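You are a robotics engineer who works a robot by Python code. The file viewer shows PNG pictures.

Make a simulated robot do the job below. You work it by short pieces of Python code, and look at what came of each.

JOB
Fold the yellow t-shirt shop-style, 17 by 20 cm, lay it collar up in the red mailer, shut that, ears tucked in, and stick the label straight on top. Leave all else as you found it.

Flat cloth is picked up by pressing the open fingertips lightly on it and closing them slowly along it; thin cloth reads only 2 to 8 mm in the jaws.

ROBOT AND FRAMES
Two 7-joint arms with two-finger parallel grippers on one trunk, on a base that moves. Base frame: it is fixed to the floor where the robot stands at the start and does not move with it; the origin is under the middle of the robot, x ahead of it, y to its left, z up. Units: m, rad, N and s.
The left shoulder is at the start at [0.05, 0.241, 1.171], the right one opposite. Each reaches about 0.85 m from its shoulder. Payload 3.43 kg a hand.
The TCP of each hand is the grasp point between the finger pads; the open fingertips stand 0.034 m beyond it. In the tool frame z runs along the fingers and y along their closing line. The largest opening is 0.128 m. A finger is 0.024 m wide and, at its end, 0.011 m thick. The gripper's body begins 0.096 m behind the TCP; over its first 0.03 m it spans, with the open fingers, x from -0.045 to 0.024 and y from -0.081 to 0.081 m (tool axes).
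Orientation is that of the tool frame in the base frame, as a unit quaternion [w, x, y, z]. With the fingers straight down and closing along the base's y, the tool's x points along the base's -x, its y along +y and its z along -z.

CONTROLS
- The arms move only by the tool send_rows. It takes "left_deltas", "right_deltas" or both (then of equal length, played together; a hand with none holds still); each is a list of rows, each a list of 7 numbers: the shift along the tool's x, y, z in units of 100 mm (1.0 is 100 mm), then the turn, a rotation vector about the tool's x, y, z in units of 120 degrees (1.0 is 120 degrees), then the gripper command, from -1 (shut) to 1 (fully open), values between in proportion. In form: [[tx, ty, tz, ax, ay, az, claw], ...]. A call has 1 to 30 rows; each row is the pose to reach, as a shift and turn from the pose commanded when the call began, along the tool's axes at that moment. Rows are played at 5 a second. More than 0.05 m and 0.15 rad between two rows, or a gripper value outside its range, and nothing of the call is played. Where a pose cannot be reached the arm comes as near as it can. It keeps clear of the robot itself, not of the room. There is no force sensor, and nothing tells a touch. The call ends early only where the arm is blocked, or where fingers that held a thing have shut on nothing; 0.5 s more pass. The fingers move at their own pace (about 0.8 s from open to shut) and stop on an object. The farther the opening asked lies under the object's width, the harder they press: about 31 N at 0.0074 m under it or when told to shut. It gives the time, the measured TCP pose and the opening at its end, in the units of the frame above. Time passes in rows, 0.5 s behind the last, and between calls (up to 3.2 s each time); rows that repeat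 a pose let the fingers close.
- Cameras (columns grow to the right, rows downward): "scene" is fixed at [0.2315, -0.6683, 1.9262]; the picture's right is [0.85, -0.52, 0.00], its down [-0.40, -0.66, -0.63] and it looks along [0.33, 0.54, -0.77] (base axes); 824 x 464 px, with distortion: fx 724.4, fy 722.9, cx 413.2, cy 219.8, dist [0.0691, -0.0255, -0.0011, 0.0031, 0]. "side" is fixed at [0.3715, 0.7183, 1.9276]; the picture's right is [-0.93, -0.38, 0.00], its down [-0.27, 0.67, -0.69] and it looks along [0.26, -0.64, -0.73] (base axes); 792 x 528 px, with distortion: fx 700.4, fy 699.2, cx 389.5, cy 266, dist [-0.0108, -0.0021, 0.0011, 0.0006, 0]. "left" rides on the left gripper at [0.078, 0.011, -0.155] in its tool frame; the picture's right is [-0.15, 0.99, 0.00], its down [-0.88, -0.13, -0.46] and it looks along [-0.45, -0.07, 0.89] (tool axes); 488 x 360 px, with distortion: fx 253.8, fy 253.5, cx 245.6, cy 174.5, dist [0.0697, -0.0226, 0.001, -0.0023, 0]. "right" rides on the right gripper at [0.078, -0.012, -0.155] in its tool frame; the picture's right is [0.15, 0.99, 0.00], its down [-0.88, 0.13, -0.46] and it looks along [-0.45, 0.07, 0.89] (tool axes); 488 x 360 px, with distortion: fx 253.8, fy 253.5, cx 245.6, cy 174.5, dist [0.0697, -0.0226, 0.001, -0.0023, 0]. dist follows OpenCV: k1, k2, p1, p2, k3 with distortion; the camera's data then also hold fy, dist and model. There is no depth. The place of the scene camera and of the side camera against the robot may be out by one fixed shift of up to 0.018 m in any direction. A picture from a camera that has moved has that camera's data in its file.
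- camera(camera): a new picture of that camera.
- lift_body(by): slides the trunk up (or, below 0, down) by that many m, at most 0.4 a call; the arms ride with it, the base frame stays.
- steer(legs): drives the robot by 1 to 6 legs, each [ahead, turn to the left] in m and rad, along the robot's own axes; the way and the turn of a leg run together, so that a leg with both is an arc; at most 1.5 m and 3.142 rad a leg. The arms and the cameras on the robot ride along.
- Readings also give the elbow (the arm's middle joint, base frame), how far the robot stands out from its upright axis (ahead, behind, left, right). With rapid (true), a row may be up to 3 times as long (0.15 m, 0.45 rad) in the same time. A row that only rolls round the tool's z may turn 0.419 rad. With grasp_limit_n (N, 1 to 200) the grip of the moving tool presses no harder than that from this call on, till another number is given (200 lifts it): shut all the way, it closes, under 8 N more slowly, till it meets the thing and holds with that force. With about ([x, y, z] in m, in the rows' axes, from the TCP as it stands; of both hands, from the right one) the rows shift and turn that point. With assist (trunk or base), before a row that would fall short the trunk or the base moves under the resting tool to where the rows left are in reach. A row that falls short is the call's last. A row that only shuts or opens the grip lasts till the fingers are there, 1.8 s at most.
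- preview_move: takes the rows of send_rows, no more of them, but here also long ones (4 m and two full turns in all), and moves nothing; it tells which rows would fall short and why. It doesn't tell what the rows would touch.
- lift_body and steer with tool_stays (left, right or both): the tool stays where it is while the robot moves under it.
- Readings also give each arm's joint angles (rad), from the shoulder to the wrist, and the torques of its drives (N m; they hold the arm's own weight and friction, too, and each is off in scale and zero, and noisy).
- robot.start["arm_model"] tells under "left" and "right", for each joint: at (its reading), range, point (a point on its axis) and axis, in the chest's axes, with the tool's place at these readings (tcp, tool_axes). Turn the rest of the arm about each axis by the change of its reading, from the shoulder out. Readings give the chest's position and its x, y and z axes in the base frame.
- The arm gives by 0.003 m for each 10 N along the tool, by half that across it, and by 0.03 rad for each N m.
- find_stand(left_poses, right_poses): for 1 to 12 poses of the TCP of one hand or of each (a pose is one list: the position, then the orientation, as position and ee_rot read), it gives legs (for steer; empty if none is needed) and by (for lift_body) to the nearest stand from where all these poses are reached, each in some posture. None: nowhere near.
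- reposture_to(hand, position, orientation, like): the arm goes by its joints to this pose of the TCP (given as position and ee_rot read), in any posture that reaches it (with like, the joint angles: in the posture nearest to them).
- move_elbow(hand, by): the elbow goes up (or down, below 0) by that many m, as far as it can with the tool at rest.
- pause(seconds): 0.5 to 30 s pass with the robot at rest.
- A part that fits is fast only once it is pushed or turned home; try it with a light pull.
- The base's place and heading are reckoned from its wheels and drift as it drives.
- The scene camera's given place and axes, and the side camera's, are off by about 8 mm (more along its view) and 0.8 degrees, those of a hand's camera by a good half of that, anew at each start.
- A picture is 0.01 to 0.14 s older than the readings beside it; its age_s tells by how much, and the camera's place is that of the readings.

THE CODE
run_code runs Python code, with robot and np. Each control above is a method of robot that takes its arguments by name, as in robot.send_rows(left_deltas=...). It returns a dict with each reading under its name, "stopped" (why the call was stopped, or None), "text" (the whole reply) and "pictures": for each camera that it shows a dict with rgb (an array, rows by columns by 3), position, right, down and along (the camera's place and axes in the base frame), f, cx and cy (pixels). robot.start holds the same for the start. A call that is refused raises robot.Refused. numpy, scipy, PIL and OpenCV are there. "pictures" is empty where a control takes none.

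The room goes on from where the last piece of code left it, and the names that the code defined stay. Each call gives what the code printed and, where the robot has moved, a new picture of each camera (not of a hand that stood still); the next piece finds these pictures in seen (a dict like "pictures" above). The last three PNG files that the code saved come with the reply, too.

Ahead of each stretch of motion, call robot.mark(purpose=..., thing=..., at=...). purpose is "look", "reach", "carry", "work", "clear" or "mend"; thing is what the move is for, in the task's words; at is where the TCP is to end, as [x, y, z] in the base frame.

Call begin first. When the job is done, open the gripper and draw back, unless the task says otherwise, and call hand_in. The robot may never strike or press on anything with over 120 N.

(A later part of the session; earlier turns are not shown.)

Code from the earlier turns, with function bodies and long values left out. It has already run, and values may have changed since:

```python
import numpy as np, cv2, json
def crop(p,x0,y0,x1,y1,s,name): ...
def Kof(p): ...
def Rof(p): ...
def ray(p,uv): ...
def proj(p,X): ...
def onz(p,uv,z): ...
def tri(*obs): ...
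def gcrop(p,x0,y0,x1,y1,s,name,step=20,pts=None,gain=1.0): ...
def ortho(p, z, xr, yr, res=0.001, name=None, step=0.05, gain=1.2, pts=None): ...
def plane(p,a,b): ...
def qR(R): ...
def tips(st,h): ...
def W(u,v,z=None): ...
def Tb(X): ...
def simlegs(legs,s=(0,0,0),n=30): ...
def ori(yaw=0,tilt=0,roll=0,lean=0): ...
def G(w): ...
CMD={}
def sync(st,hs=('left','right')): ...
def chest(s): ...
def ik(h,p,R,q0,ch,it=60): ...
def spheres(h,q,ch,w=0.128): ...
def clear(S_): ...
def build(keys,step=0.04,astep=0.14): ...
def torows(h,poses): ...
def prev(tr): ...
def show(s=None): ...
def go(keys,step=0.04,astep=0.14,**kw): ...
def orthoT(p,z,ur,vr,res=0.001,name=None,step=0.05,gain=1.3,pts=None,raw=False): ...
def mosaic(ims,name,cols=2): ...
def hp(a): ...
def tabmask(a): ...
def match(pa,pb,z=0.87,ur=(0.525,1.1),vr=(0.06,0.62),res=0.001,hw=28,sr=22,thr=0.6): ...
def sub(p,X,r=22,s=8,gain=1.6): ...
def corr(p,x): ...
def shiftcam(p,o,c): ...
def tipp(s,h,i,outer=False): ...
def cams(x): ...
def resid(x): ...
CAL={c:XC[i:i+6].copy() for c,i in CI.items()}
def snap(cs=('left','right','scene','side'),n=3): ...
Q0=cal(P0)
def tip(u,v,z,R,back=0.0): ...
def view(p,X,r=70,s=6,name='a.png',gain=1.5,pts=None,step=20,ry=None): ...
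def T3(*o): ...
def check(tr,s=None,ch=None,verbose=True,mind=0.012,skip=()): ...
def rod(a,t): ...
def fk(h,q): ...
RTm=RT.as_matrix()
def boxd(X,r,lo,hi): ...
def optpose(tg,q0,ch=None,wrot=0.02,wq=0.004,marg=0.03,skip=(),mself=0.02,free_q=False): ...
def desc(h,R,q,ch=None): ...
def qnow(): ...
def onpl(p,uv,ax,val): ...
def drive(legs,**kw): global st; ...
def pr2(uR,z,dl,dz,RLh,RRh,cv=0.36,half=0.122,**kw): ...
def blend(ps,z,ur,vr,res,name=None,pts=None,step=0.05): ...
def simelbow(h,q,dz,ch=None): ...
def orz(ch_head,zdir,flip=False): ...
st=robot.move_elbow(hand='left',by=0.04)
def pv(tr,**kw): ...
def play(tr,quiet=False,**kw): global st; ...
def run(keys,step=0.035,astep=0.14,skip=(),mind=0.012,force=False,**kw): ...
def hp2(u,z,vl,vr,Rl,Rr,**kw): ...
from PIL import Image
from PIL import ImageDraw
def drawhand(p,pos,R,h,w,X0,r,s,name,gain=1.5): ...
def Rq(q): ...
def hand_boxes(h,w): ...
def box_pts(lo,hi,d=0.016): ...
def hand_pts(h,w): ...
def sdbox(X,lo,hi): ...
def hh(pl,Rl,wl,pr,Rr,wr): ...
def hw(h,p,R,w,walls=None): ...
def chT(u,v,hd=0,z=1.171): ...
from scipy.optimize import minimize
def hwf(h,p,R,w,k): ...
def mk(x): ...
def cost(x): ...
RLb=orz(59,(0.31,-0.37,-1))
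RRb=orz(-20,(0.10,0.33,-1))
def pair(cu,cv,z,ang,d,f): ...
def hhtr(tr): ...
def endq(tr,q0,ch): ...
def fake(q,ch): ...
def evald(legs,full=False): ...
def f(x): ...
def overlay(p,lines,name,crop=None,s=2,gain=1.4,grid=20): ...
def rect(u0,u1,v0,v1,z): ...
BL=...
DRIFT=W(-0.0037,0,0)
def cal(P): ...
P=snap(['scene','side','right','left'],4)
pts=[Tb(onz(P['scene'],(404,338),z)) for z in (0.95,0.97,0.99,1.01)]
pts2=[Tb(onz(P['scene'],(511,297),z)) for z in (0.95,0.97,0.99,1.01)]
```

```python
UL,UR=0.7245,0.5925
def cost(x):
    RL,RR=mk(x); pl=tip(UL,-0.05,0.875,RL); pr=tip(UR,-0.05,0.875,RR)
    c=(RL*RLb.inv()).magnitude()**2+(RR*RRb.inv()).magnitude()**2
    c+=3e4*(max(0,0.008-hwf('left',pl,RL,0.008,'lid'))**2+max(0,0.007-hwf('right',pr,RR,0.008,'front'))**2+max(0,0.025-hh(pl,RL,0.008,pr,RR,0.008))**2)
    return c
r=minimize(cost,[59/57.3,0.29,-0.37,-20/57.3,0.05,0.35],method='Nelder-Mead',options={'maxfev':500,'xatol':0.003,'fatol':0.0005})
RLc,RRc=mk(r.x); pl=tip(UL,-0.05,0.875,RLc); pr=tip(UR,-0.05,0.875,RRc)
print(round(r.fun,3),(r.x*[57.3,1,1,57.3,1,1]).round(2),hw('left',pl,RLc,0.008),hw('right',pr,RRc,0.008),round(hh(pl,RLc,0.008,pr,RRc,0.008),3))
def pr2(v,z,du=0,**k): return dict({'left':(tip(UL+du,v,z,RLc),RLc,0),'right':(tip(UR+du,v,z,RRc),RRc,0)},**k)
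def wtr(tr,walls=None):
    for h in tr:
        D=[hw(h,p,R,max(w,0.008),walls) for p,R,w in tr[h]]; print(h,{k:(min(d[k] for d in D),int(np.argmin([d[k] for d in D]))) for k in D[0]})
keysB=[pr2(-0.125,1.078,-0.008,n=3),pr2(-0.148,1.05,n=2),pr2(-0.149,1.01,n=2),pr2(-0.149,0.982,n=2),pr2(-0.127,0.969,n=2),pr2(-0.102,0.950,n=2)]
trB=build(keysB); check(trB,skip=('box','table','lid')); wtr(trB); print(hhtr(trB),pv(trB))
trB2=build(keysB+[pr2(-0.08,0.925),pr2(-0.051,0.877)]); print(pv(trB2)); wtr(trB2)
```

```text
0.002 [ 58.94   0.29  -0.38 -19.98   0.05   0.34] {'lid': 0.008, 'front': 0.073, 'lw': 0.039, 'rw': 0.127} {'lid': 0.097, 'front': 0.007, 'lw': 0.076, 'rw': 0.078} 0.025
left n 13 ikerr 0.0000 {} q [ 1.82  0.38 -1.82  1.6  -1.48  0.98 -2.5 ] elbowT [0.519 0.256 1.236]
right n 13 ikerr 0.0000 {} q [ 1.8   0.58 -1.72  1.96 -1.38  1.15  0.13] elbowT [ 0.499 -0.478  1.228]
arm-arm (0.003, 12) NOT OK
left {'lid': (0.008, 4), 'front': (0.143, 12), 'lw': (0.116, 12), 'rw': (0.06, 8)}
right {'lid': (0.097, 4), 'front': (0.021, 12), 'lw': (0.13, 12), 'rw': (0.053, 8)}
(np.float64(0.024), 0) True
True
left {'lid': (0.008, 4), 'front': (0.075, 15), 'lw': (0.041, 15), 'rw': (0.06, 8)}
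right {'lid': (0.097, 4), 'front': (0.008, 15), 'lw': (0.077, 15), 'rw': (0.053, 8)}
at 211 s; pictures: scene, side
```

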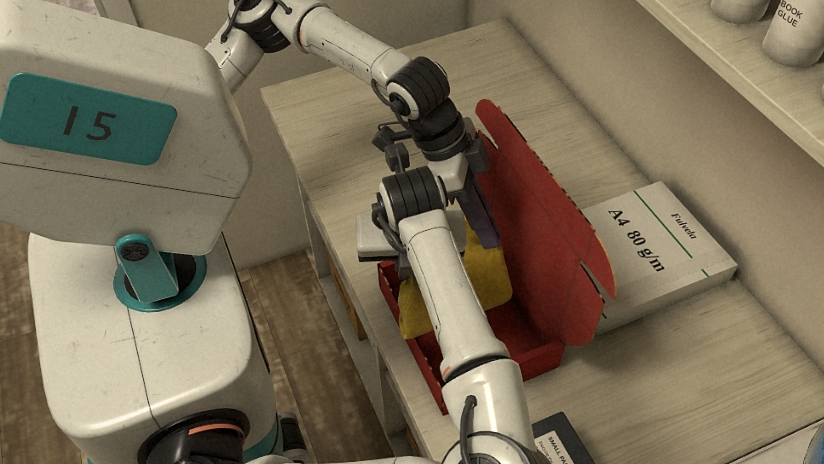

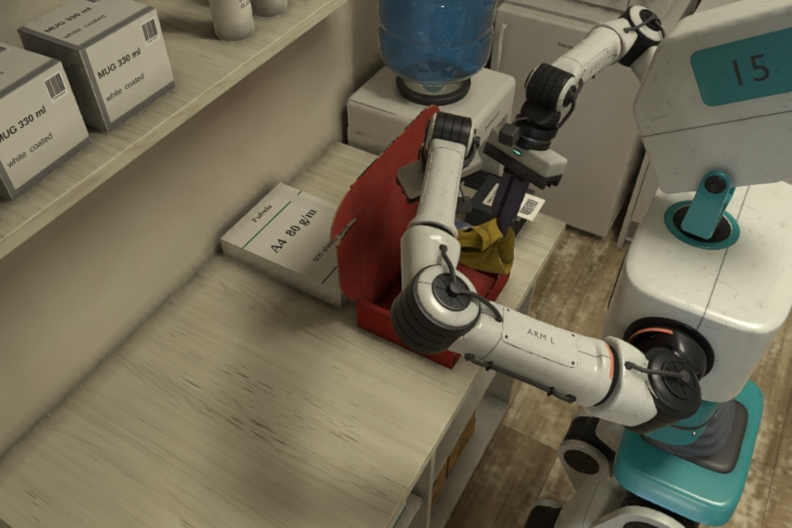

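```python
keysB=[pr2(-0.118,1.08,-0.008,n=3),pr2(-0.140,1.055,n=2),pr2(-0.143,1.01,n=2),pr2(-0.146,0.982,n=2),pr2(-0.126,0.969,n=2),pr2(-0.102,0.950,n=2)]
trB=build(keysB)
robot.mark(purpose='carry',thing='yellow t-shirt',at=[float(x) for x in tip(UR,-0.05,0.877,RRc)])
play(trB)
P=snap(['scene','side','right','left'],3)
BL=[rect(0.554,0.759,-0.207,0.054,0.933),rect(0.557,0.756,-0.195,0.042,0.863)]
overlay(P['right'],BL,'a.png',None,2); overlay(P['left'],BL,'b.png',None,2); gcrop(P['scene'],370,240,590,420,5,'c.png',gain=1.6)
```

```text
left T [ 0.7142 -0.091   0.9805] err [-0.0013 -0.0006 -0.0002] rot 0.004 w 0.0058 elbowT [0.519 0.256 1.234] q [ 1.81  0.39 -1.81  1.61 -1.49  0.99 -2.49]
right T [ 0.5903 -0.1139  0.9817] err [-0.0005 -0.0009 -0.0004] rot 0.006 w 0.0068 elbowT [ 0.499 -0.478  1.228] q [ 1.8   0.58 -1.71  1.96 -1.38  1.15  0.13]
t 214.1 chestT [ 0.183 -0.085  1.169] stopped None
at 214 s; pictures: scene, right, left, side, a.png, b.png, c.png
```

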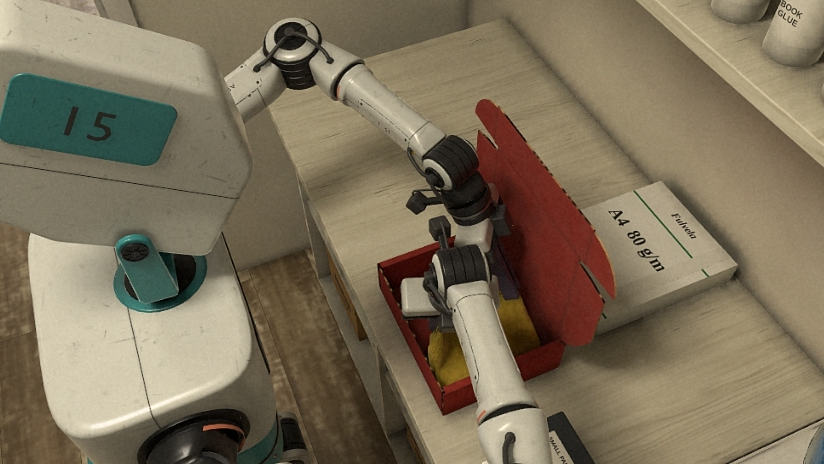

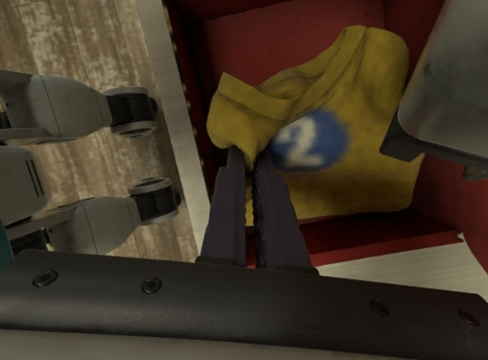

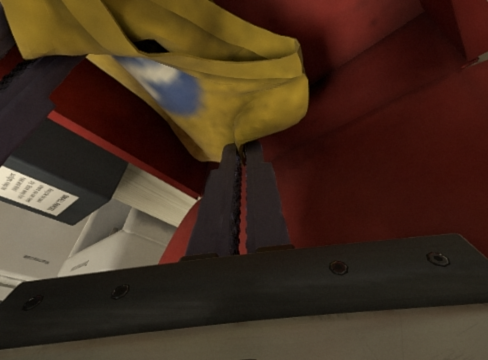

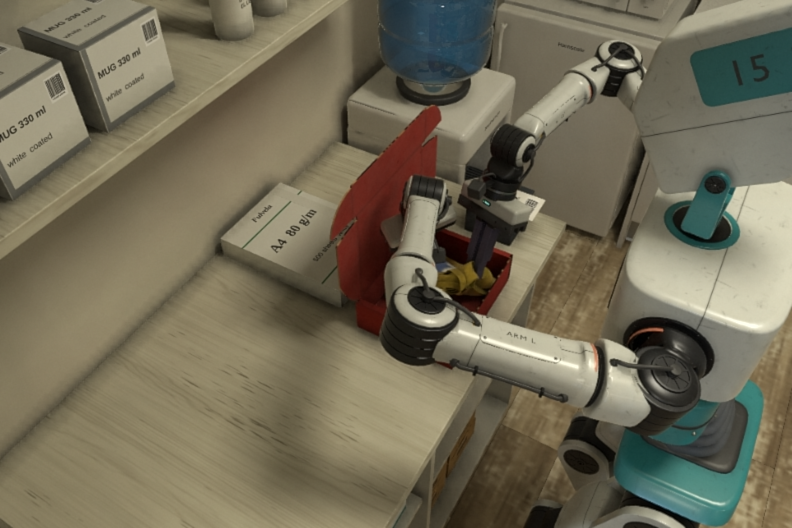

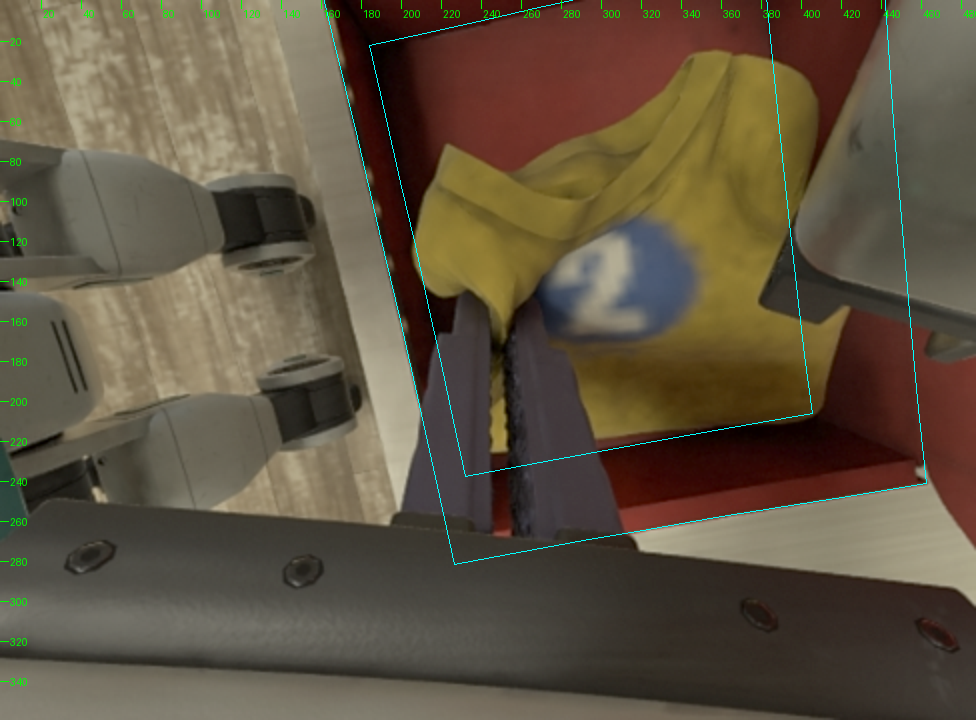

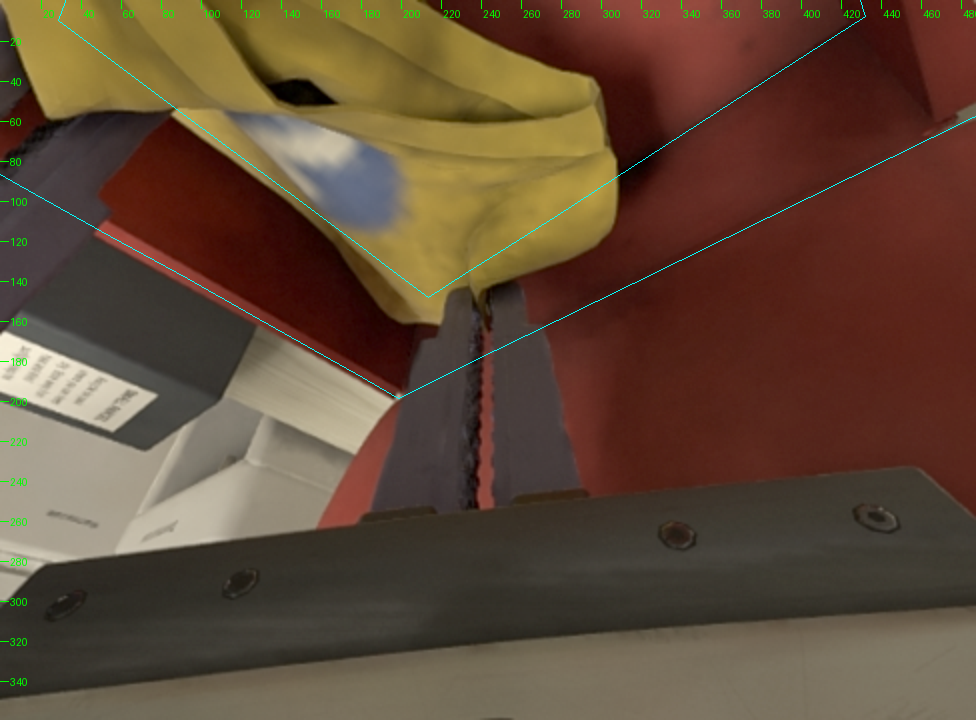

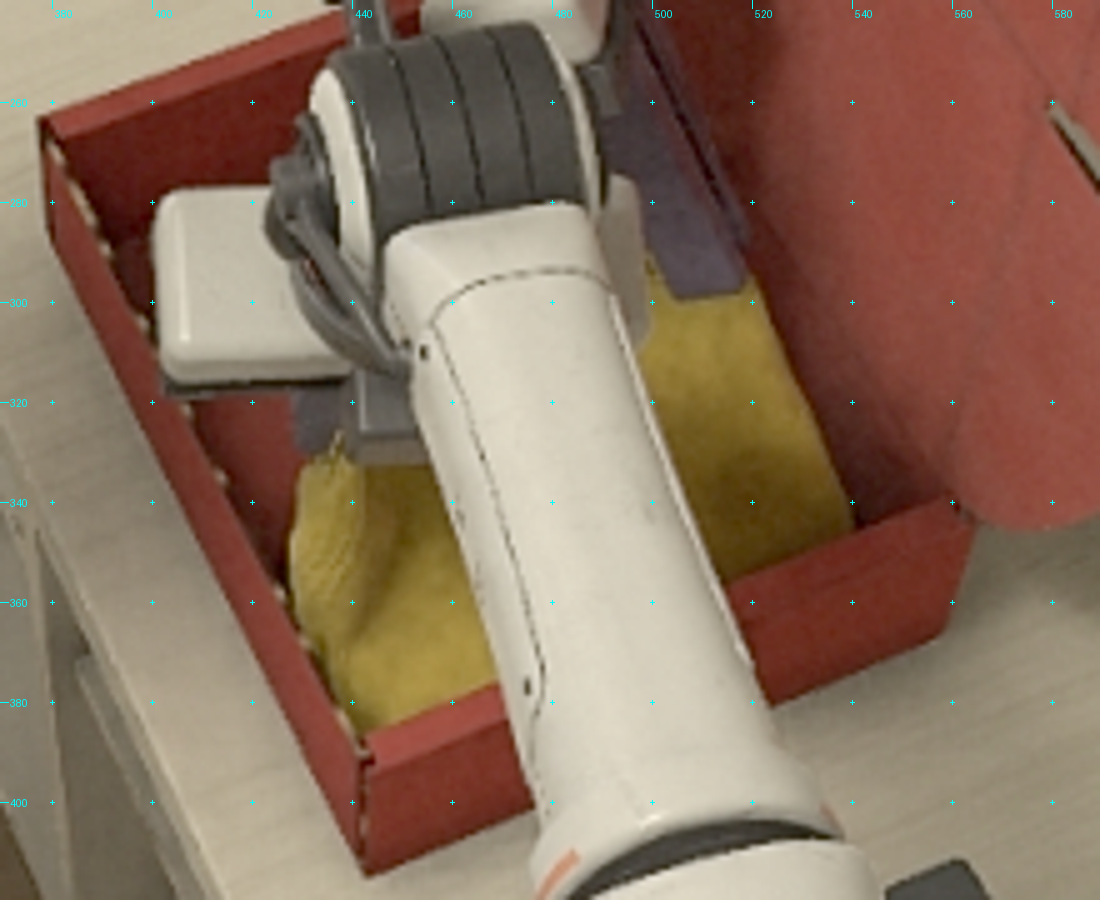

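```python
for uv in ((410,203),(395,211),(300,218),(250,225)): print(uv,[Tb(onz(P['right'],uv,z)).round(3) for z in (0.875,0.89)])
print(T3((P['right'],(407,207)),(P['left'],(198,160))))
trB=build([pr2(-0.082,0.928,n=2),pr2(-0.062,0.90,n=2),pr2(-0.049,0.880,n=2)])
play(trB)
P=snap(['scene','side','right','left'],3)
overlay(P['right'],BL,'a.png',None,2); overlay(P['left'],BL,'b.png',None,2); gcrop(P['scene'],370,240,590,420,5,'c.png',gain=1.6)
```

```text
(410, 203) [array([ 0.754, -0.188,  0.875]), array([ 0.746, -0.182,  0.89 ])]
(395, 211) [array([ 0.738, -0.194,  0.875]), array([ 0.73 , -0.188,  0.89 ])]
(300, 218) [array([ 0.637, -0.182,  0.875]), array([ 0.635, -0.177,  0.89 ])]
(250, 225) [array([ 0.581, -0.18 ,  0.875]), array([ 0.582, -0.174,  0.89 ])]
(array([ 0.7286, -0.1766,  0.9128]), [0.0007, 0.0007])
left T [ 0.7144 -0.0388  0.9111] err [-0.0011 -0.0014  0.0004] rot 0.001 w 0.006 elbowT [0.509 0.294 1.203] q [ 1.71  0.52 -1.9   1.68 -1.59  0.86 -2.54]
right T [ 0.5897 -0.0607  0.9129] err [-0.0012 -0.0007  0.0008] rot 0.006 w 0.0068 elbowT [ 0.527 -0.426  1.196] q [ 1.67  0.39 -1.79  1.87 -1.55  1.04  0.24]
t 216.0 chestT [ 0.183 -0.086  1.17 ] stopped None
at 216 s; pictures: scene, right, left, side, a.png, b.png, c.png
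```

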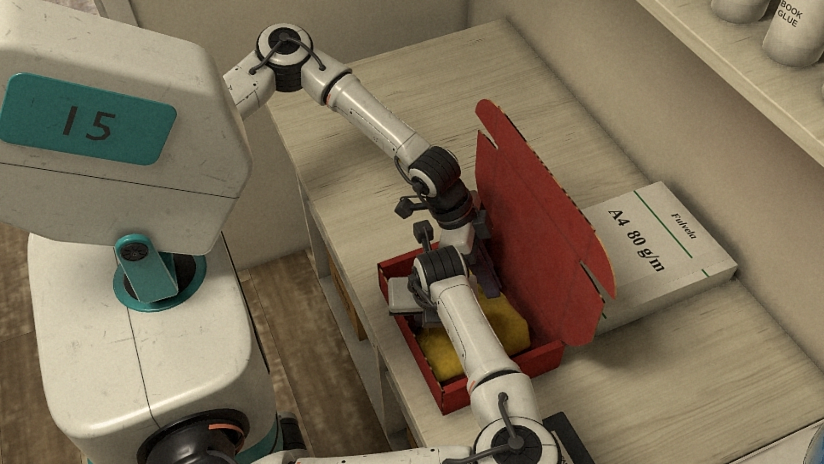

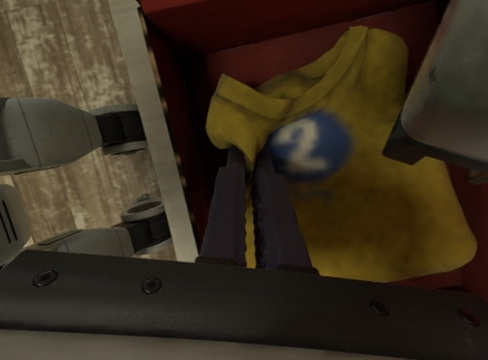

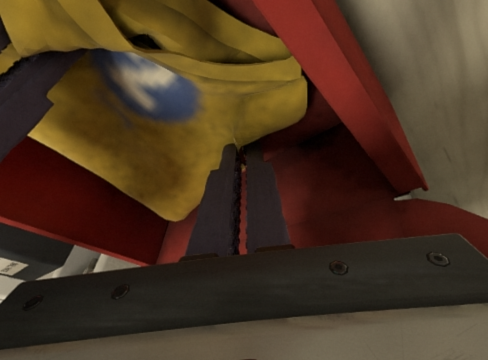

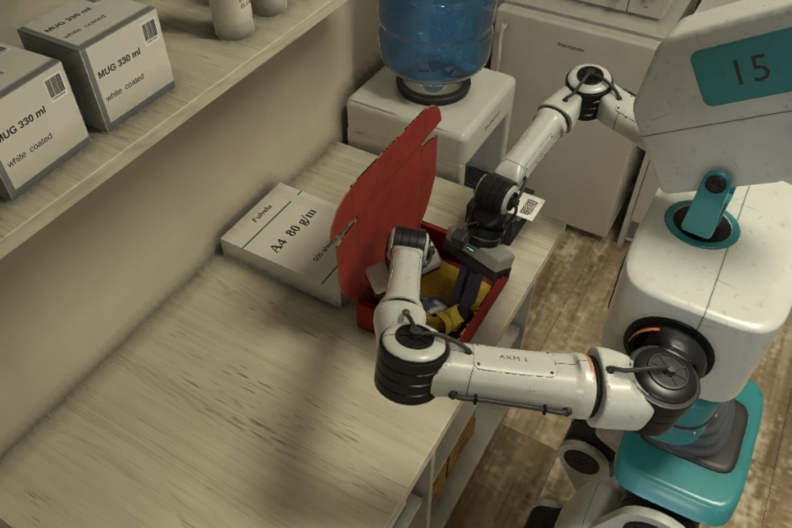

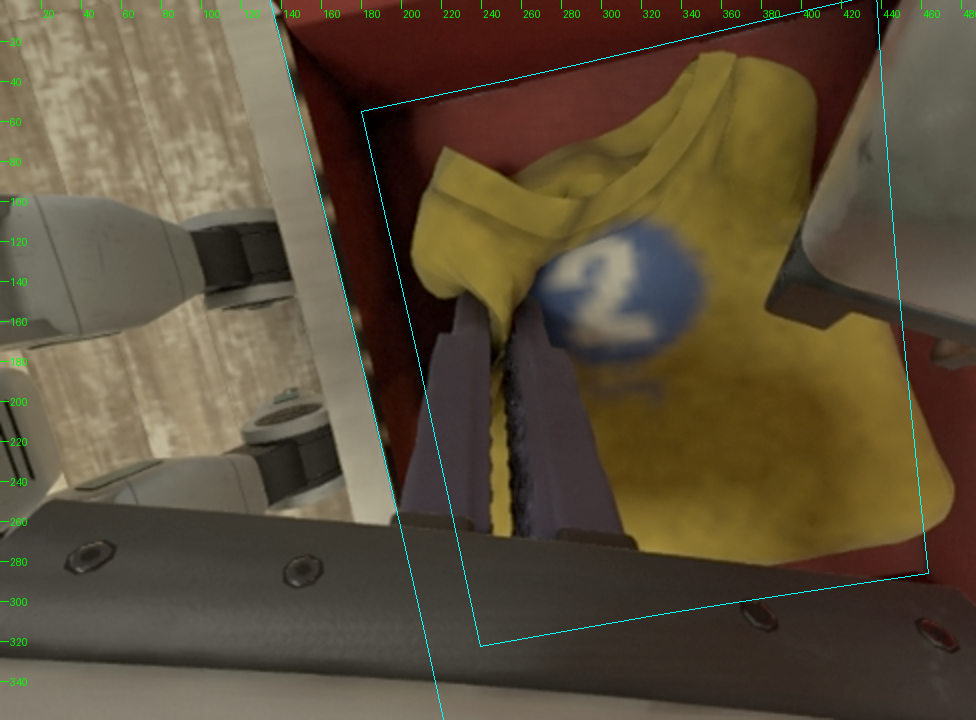

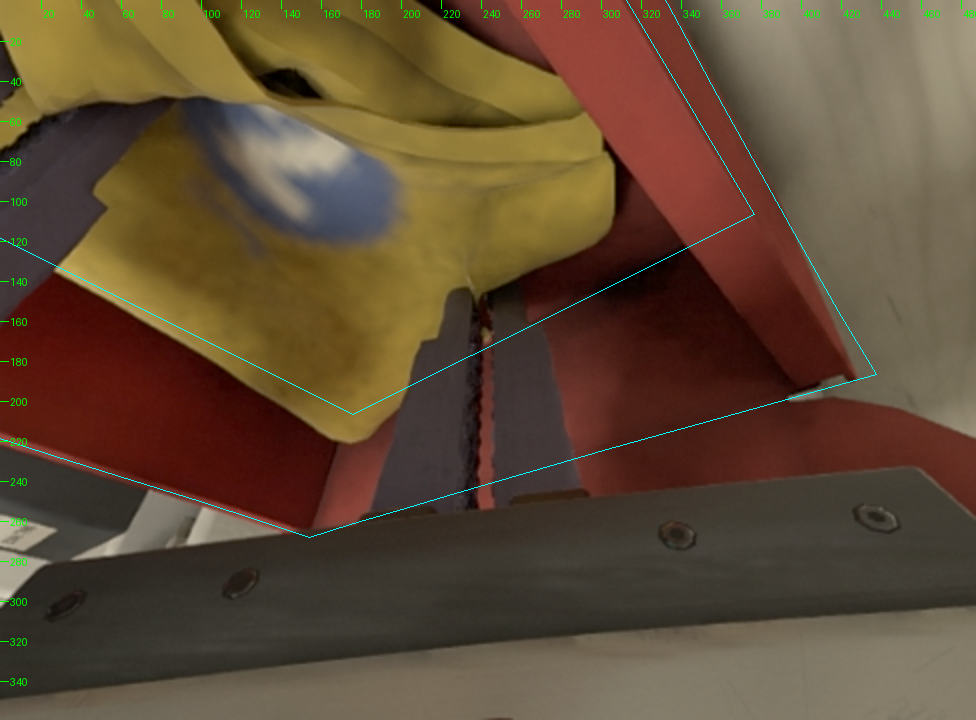

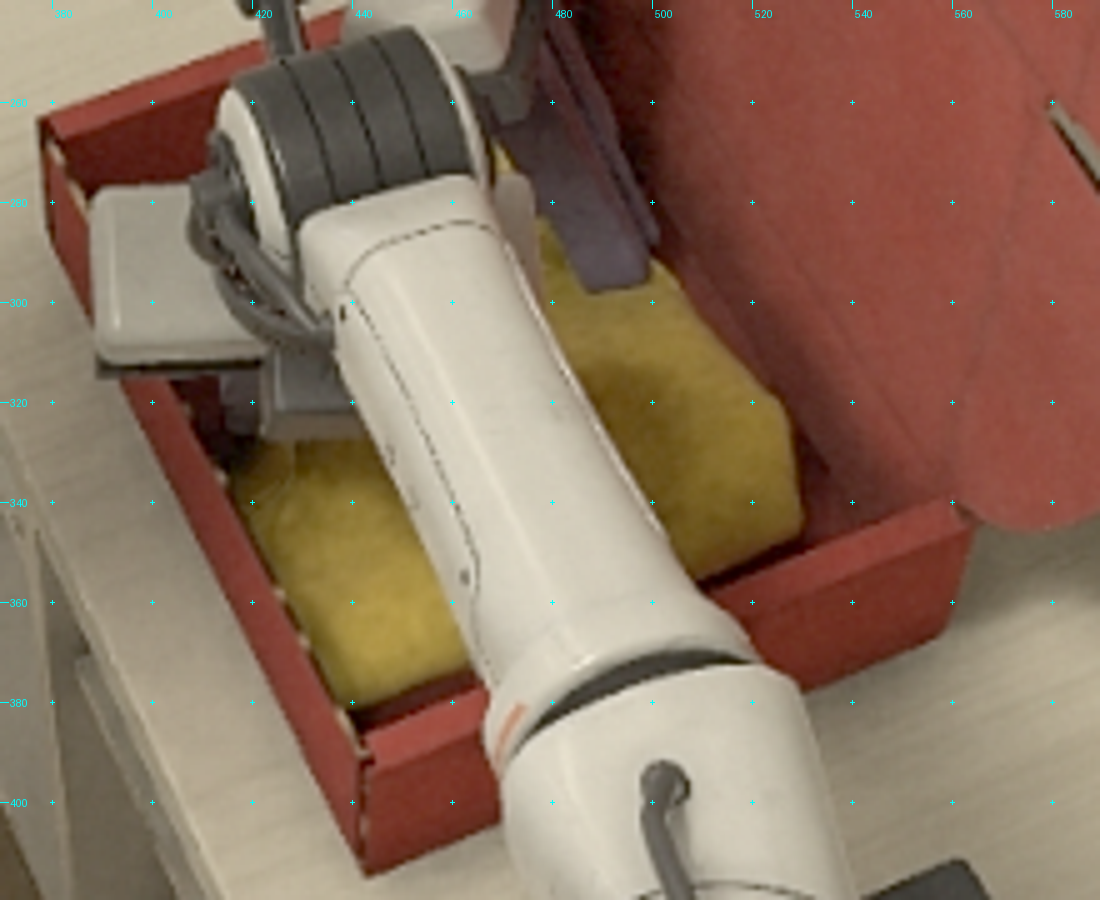

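```python
print(T3((P['right'],(472,258)),(P['left'],(175,220))), T3((P['right'],(472,258)),(P['scene'],(529,346))))
print('collar far',T3((P['right'],(364,27)),(P['left'],(298,60))))
print('shoulder far',T3((P['right'],(400,37)),(P['left'],(302,116))))
for z in (0.87,0.88,0.89): print(z,Tb(onz(P['scene'],(529,346),z)).round(3),Tb(onz(P['scene'],(441,381),z)).round(3),Tb(onz(P['right'],(222,74),z)).round(3),Tb(onz(P['right'],(357,26),z)).round(3))
blend([P['right'],P['scene']],0.88,(0.54,0.78),(-0.22,0.07),0.0005,'a.png',step=0.02)
```

```text
(array([ 0.7311, -0.1422,  0.907 ]), [0.0002, 0.0002]) (array([ 0.7385, -0.1595,  0.8803]), [0.0111, 0.0111])
collar far (array([0.6863, 0.0255, 0.8863]), [0.0031, 0.0031])
shoulder far (array([0.7074, 0.0121, 0.8957]), [0.0003, 0.0003])
0.87 [ 0.731 -0.161  0.87 ] [ 0.573 -0.157  0.87 ] [0.587 0.02  0.87 ] [0.693 0.033 0.87 ]
0.88 [ 0.727 -0.165  0.88 ] [ 0.571 -0.162  0.88 ] [0.587 0.018 0.88 ] [0.688 0.029 0.88 ]
0.89 [ 0.724 -0.169  0.89 ] [ 0.569 -0.166  0.89 ] [0.588 0.015 0.89 ] [0.684 0.026 0.89 ]
at 216 s; pictures: a.png
```

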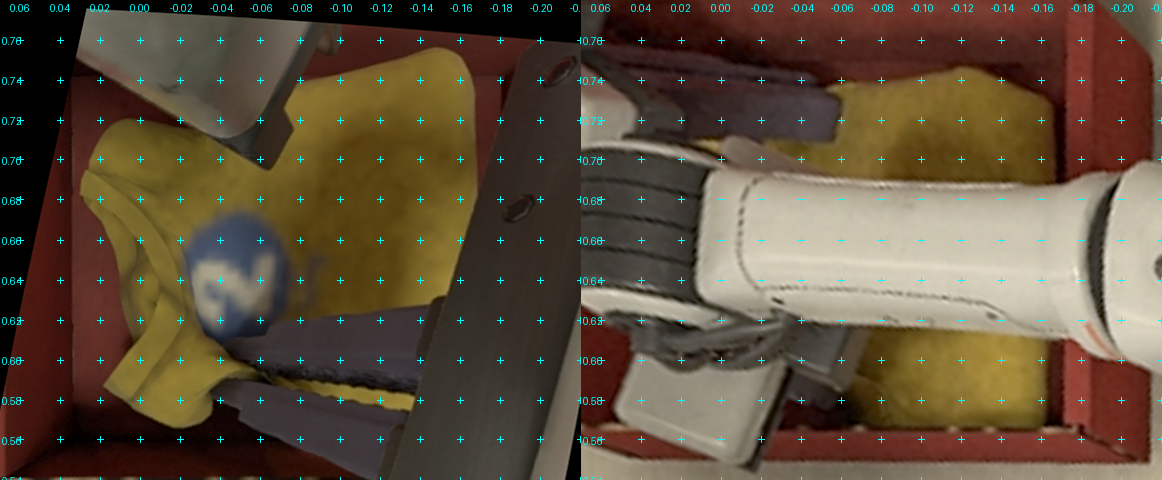

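```python
def tipT(h): return Tb(CMD[h][0]+CMD[h][1].apply([0,0,.034]))
def hk(h,X,R,w): return (tip(*X,R),R,w)
yL=Tb(RLc.apply([0,1,0])); yR=Tb(RRc.apply([0,1,0])); zL=Tb(RLc.apply([0,0,1])); zR=Tb(RRc.apply([0,0,1])); print(yL,yR)
L0=np.array([UL,-0.049,0.880]); R0_=np.array([UR,-0.049,0.880])
RL2=orz(75,(0.25,-0.35,-1)); RR2=orz(-10,(0.1,0.35,-1))
keys=[{'left':hk('left',L0-0.006*yL+[0,0,0.002],RLc,0.026),'right':hk('right',R0_+0.011*yR+[0.002,0,0.003],RRc,0.034),'n':3},
      {'left':hk('left',L0-0.006*yL+[0,0.002,0.014],RLc,0.028),'right':hk('right',R0_+0.011*yR+[0.002,-0.003,0.017],RRc,0.038),'n':2},
      {'left':hk('left',L0-0.006*yL+[-0.004,0.016,0.06],RLc,0.028),'right':hk('right',R0_+0.011*yR+[0.0,-0.02,0.065],RRc,0.04),'n':2},
      {'left':hk('left',(0.69,0.03,1.02),RL2,0.03),'right':hk('right',(0.61,-0.15,1.02),RR2,0.04),'n':3}]
tr=build(keys); check(tr,skip=('box','table','lid')); wtr(tr); print(hhtr(tr))
if pv(tr):
    robot.mark(purpose='clear',thing='yellow t-shirt',at=[float(x) for x in keys[-1]['right'][0]])
    play(tr)
    P=snap(['scene','side','right','left'],3)
    overlay(P['right'],BL,'a.png',None,2); overlay(P['left'],BL,'b.png',None,2); gcrop(P['scene'],370,240,590,420,5,'c.png',gain=1.6)
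```

```text
[ 0.5644  0.813  -0.1432] [ 0.9449 -0.3218 -0.0605]
left n 10 ikerr 0.0001 {} q [ 1.98  0.77 -1.79  1.8  -1.29  1.17 -2.44] elbowT [0.449 0.359 1.26 ]
right n 10 ikerr 0.0001 {} q [ 1.89  0.72 -1.61  1.95 -1.27  1.29 -0.15] elbowT [ 0.469 -0.515  1.246]
arm-arm (-0.008, 2) NOT OK
left {'lid': (0.009, 0), 'front': (0.078, 0), 'lw': (0.039, 7), 'rw': (0.116, 2)}
right {'lid': (0.085, 2), 'front': (0.007, 3), 'lw': (0.075, 1), 'rw': (0.077, 8)}
(np.float64(0.015), 2)
left T [0.6816 0.0405 1.0513] err [-0.0005 -0.0004  0.0001] rot 0.004 w 0.0288 elbowT [0.45  0.359 1.259] q [ 1.98  0.77 -1.78  1.81 -1.29  1.18 -2.44]
right T [ 0.6066 -0.1618  1.0524] err [-0.0002 -0.0006  0.0005] rot 0.003 w 0.0408 elbowT [ 0.468 -0.515  1.245] q [ 1.89  0.72 -1.6   1.95 -1.26  1.3  -0.16]
t 218.4 chestT [ 0.184 -0.085  1.169] stopped None
at 218 s; pictures: scene, right, left, side, a.png, b.png, c.png
```

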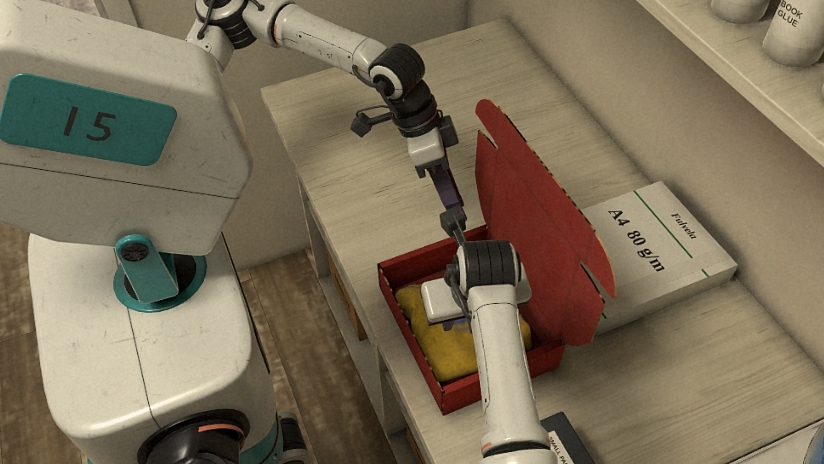

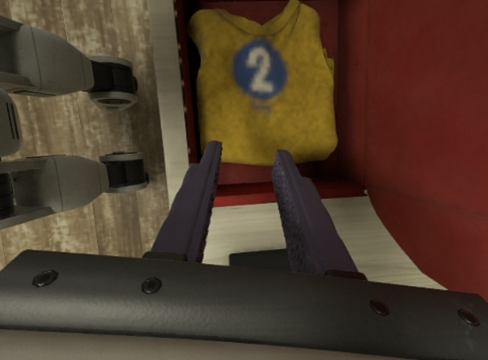

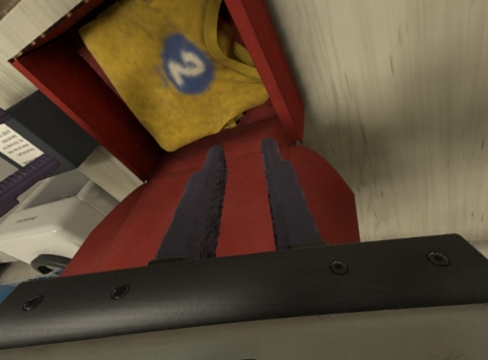

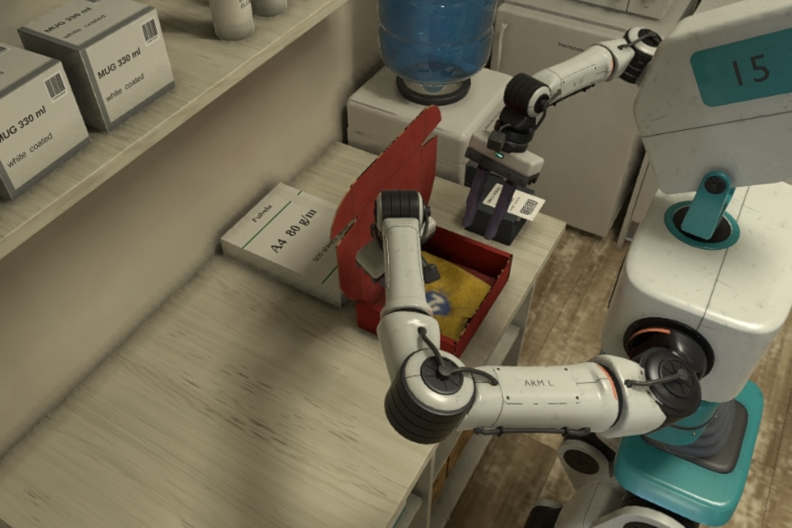

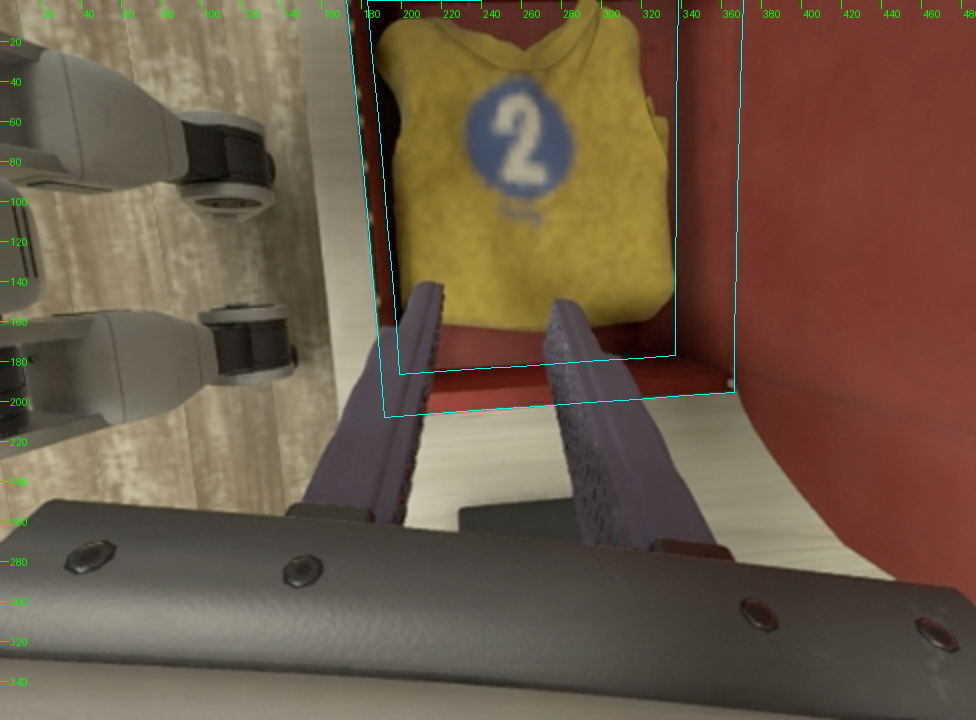

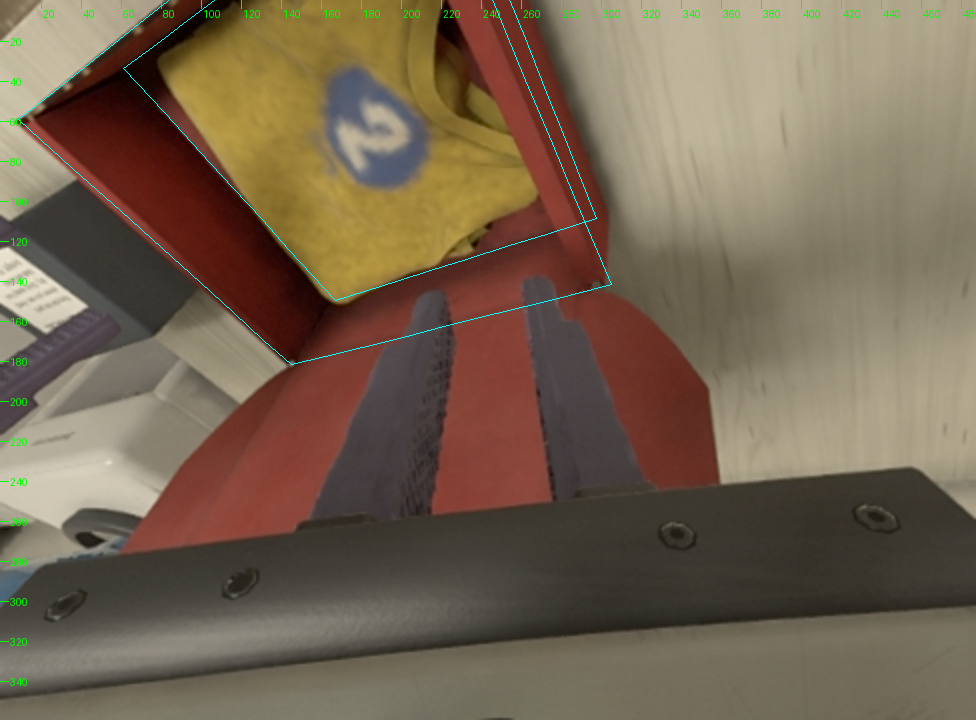

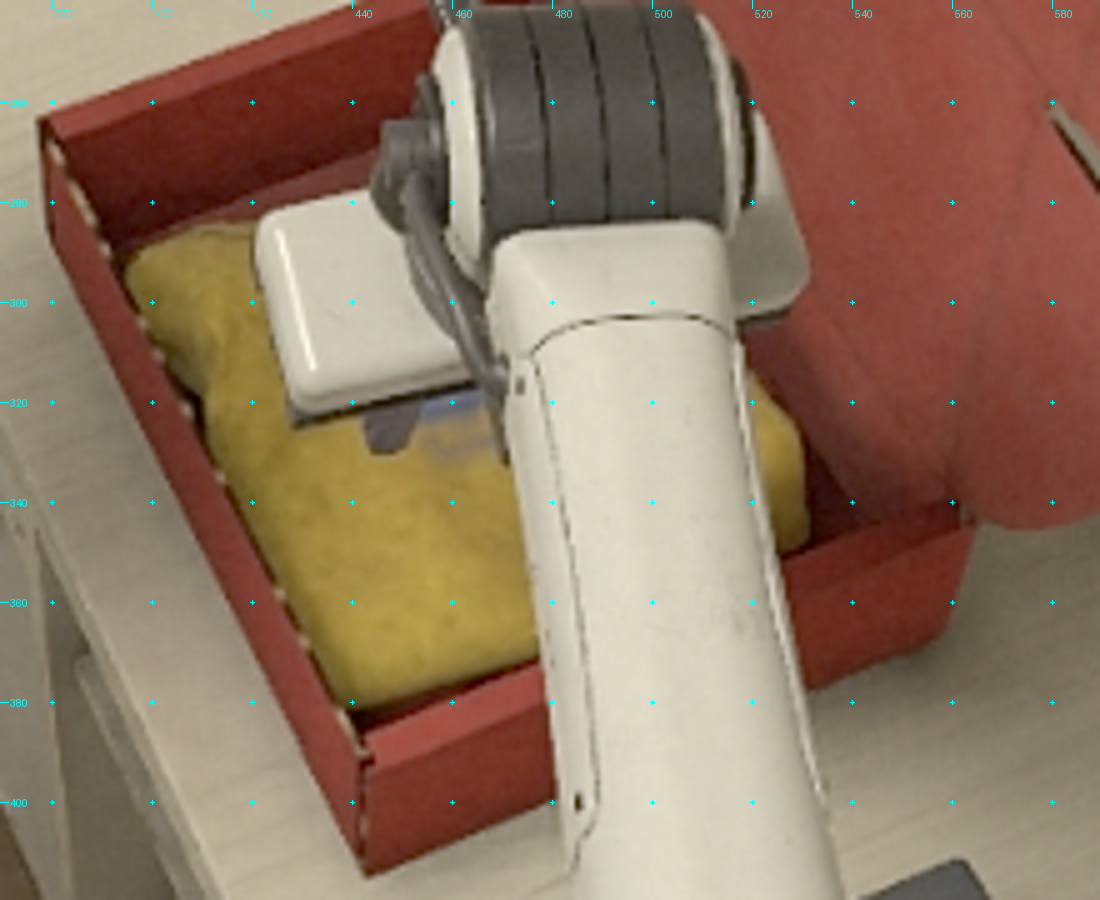

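```python
PC=P
blend([P['right'],P['left']],0.88,(0.54,0.78),(-0.22,0.07),0.0005,'a.png',step=0.02)
print('far fold corner',T3((P['right'],(334,152)),(P['left'],(168,150))))
print('logo top of 2',T3((P['right'],(261,47)),(P['left'],(198,66))))
print('near fold corner',T3((P['left'],(79,31)),(P['scene'],(440,380))))
print('hem corner',T3((P['right'],(332,58)),(P['left'],(230,126))))
def planemap(p,axis,val,ar,br,res,gain=1.5,step=0.02):
    """picture of a plane; axis 0: u=val, a=v (left is +), b=z ; axis 1: v=val, a=u, b=z"""
    A=np.arange(ar[1],ar[0],-res) if axis==0 else np.arange(ar[0],ar[1],res); B=np.arange(br[1],br[0],-res); AA,BB=np.meshgrid(A,B)
    X=np.stack([np.full_like(AA,val),AA,BB] if axis==0 else [AA,np.full_like(AA,val),BB],-1).reshape(-1,3)
    U=proj(p,X@RTm.T).reshape(*AA.shape,2).astype(np.float32)
    a=cv2.remap(np.clip(p['rgb'],0,255).astype(np.uint8),U[...,0],U[...,1],cv2.INTER_CUBIC); a=(255*(a/255.)**(1/gain)).astype(np.uint8)
    im=Image.fromarray(a); d=ImageDraw.Draw(im)
    for x in np.arange(np.ceil(ar[0]/step)*step,ar[1],step):
        i=abs(x-A[0])/res; d.text((i-12,2),'%.2f'%x,fill=(0,255,255))
        for y in np.arange(np.ceil(br[0]/step)*step,br[1],step):
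            j=(B[0]-y)/res; d.line([i-2,j,i+2,j],fill=(0,255,255)); d.line([i,j-2,i,j+2],fill=(0,255,255))
    for y in np.arange(np.ceil(br[0]/step)*step,br[1],step): d.text((2,(B[0]-y)/res-5),'%.2f'%y,fill=(0,255,255))
    return im
import cv2
Q0d={c:dict(Q0[c],position=np.array(Q0[c]['position'])+DRIFT) for c in ('scene','side')}
planemap(Q0d['scene'],0,0.757,(-0.30,0.14),(0.85,1.23),0.0004).save('b.png')
planemap(Q0d['side'],0,0.757,(-0.30,0.14),(0.85,1.23),0.0004).save('c.png')
```

```text
far fold corner (array([ 0.7351, -0.1552,  0.8998]), [0.0003, 0.0003])
logo top of 2 (array([ 0.6449, -0.0287,  0.9058]), [0.0002, 0.0002])
near fold corner (array([ 0.5681, -0.1576,  0.8763]), [0.003, 0.003])
hem corner (array([ 0.7319, -0.041 ,  0.8964]), [0.0012, 0.0012])
at 218 s; pictures: a.png, b.png, c.png
```

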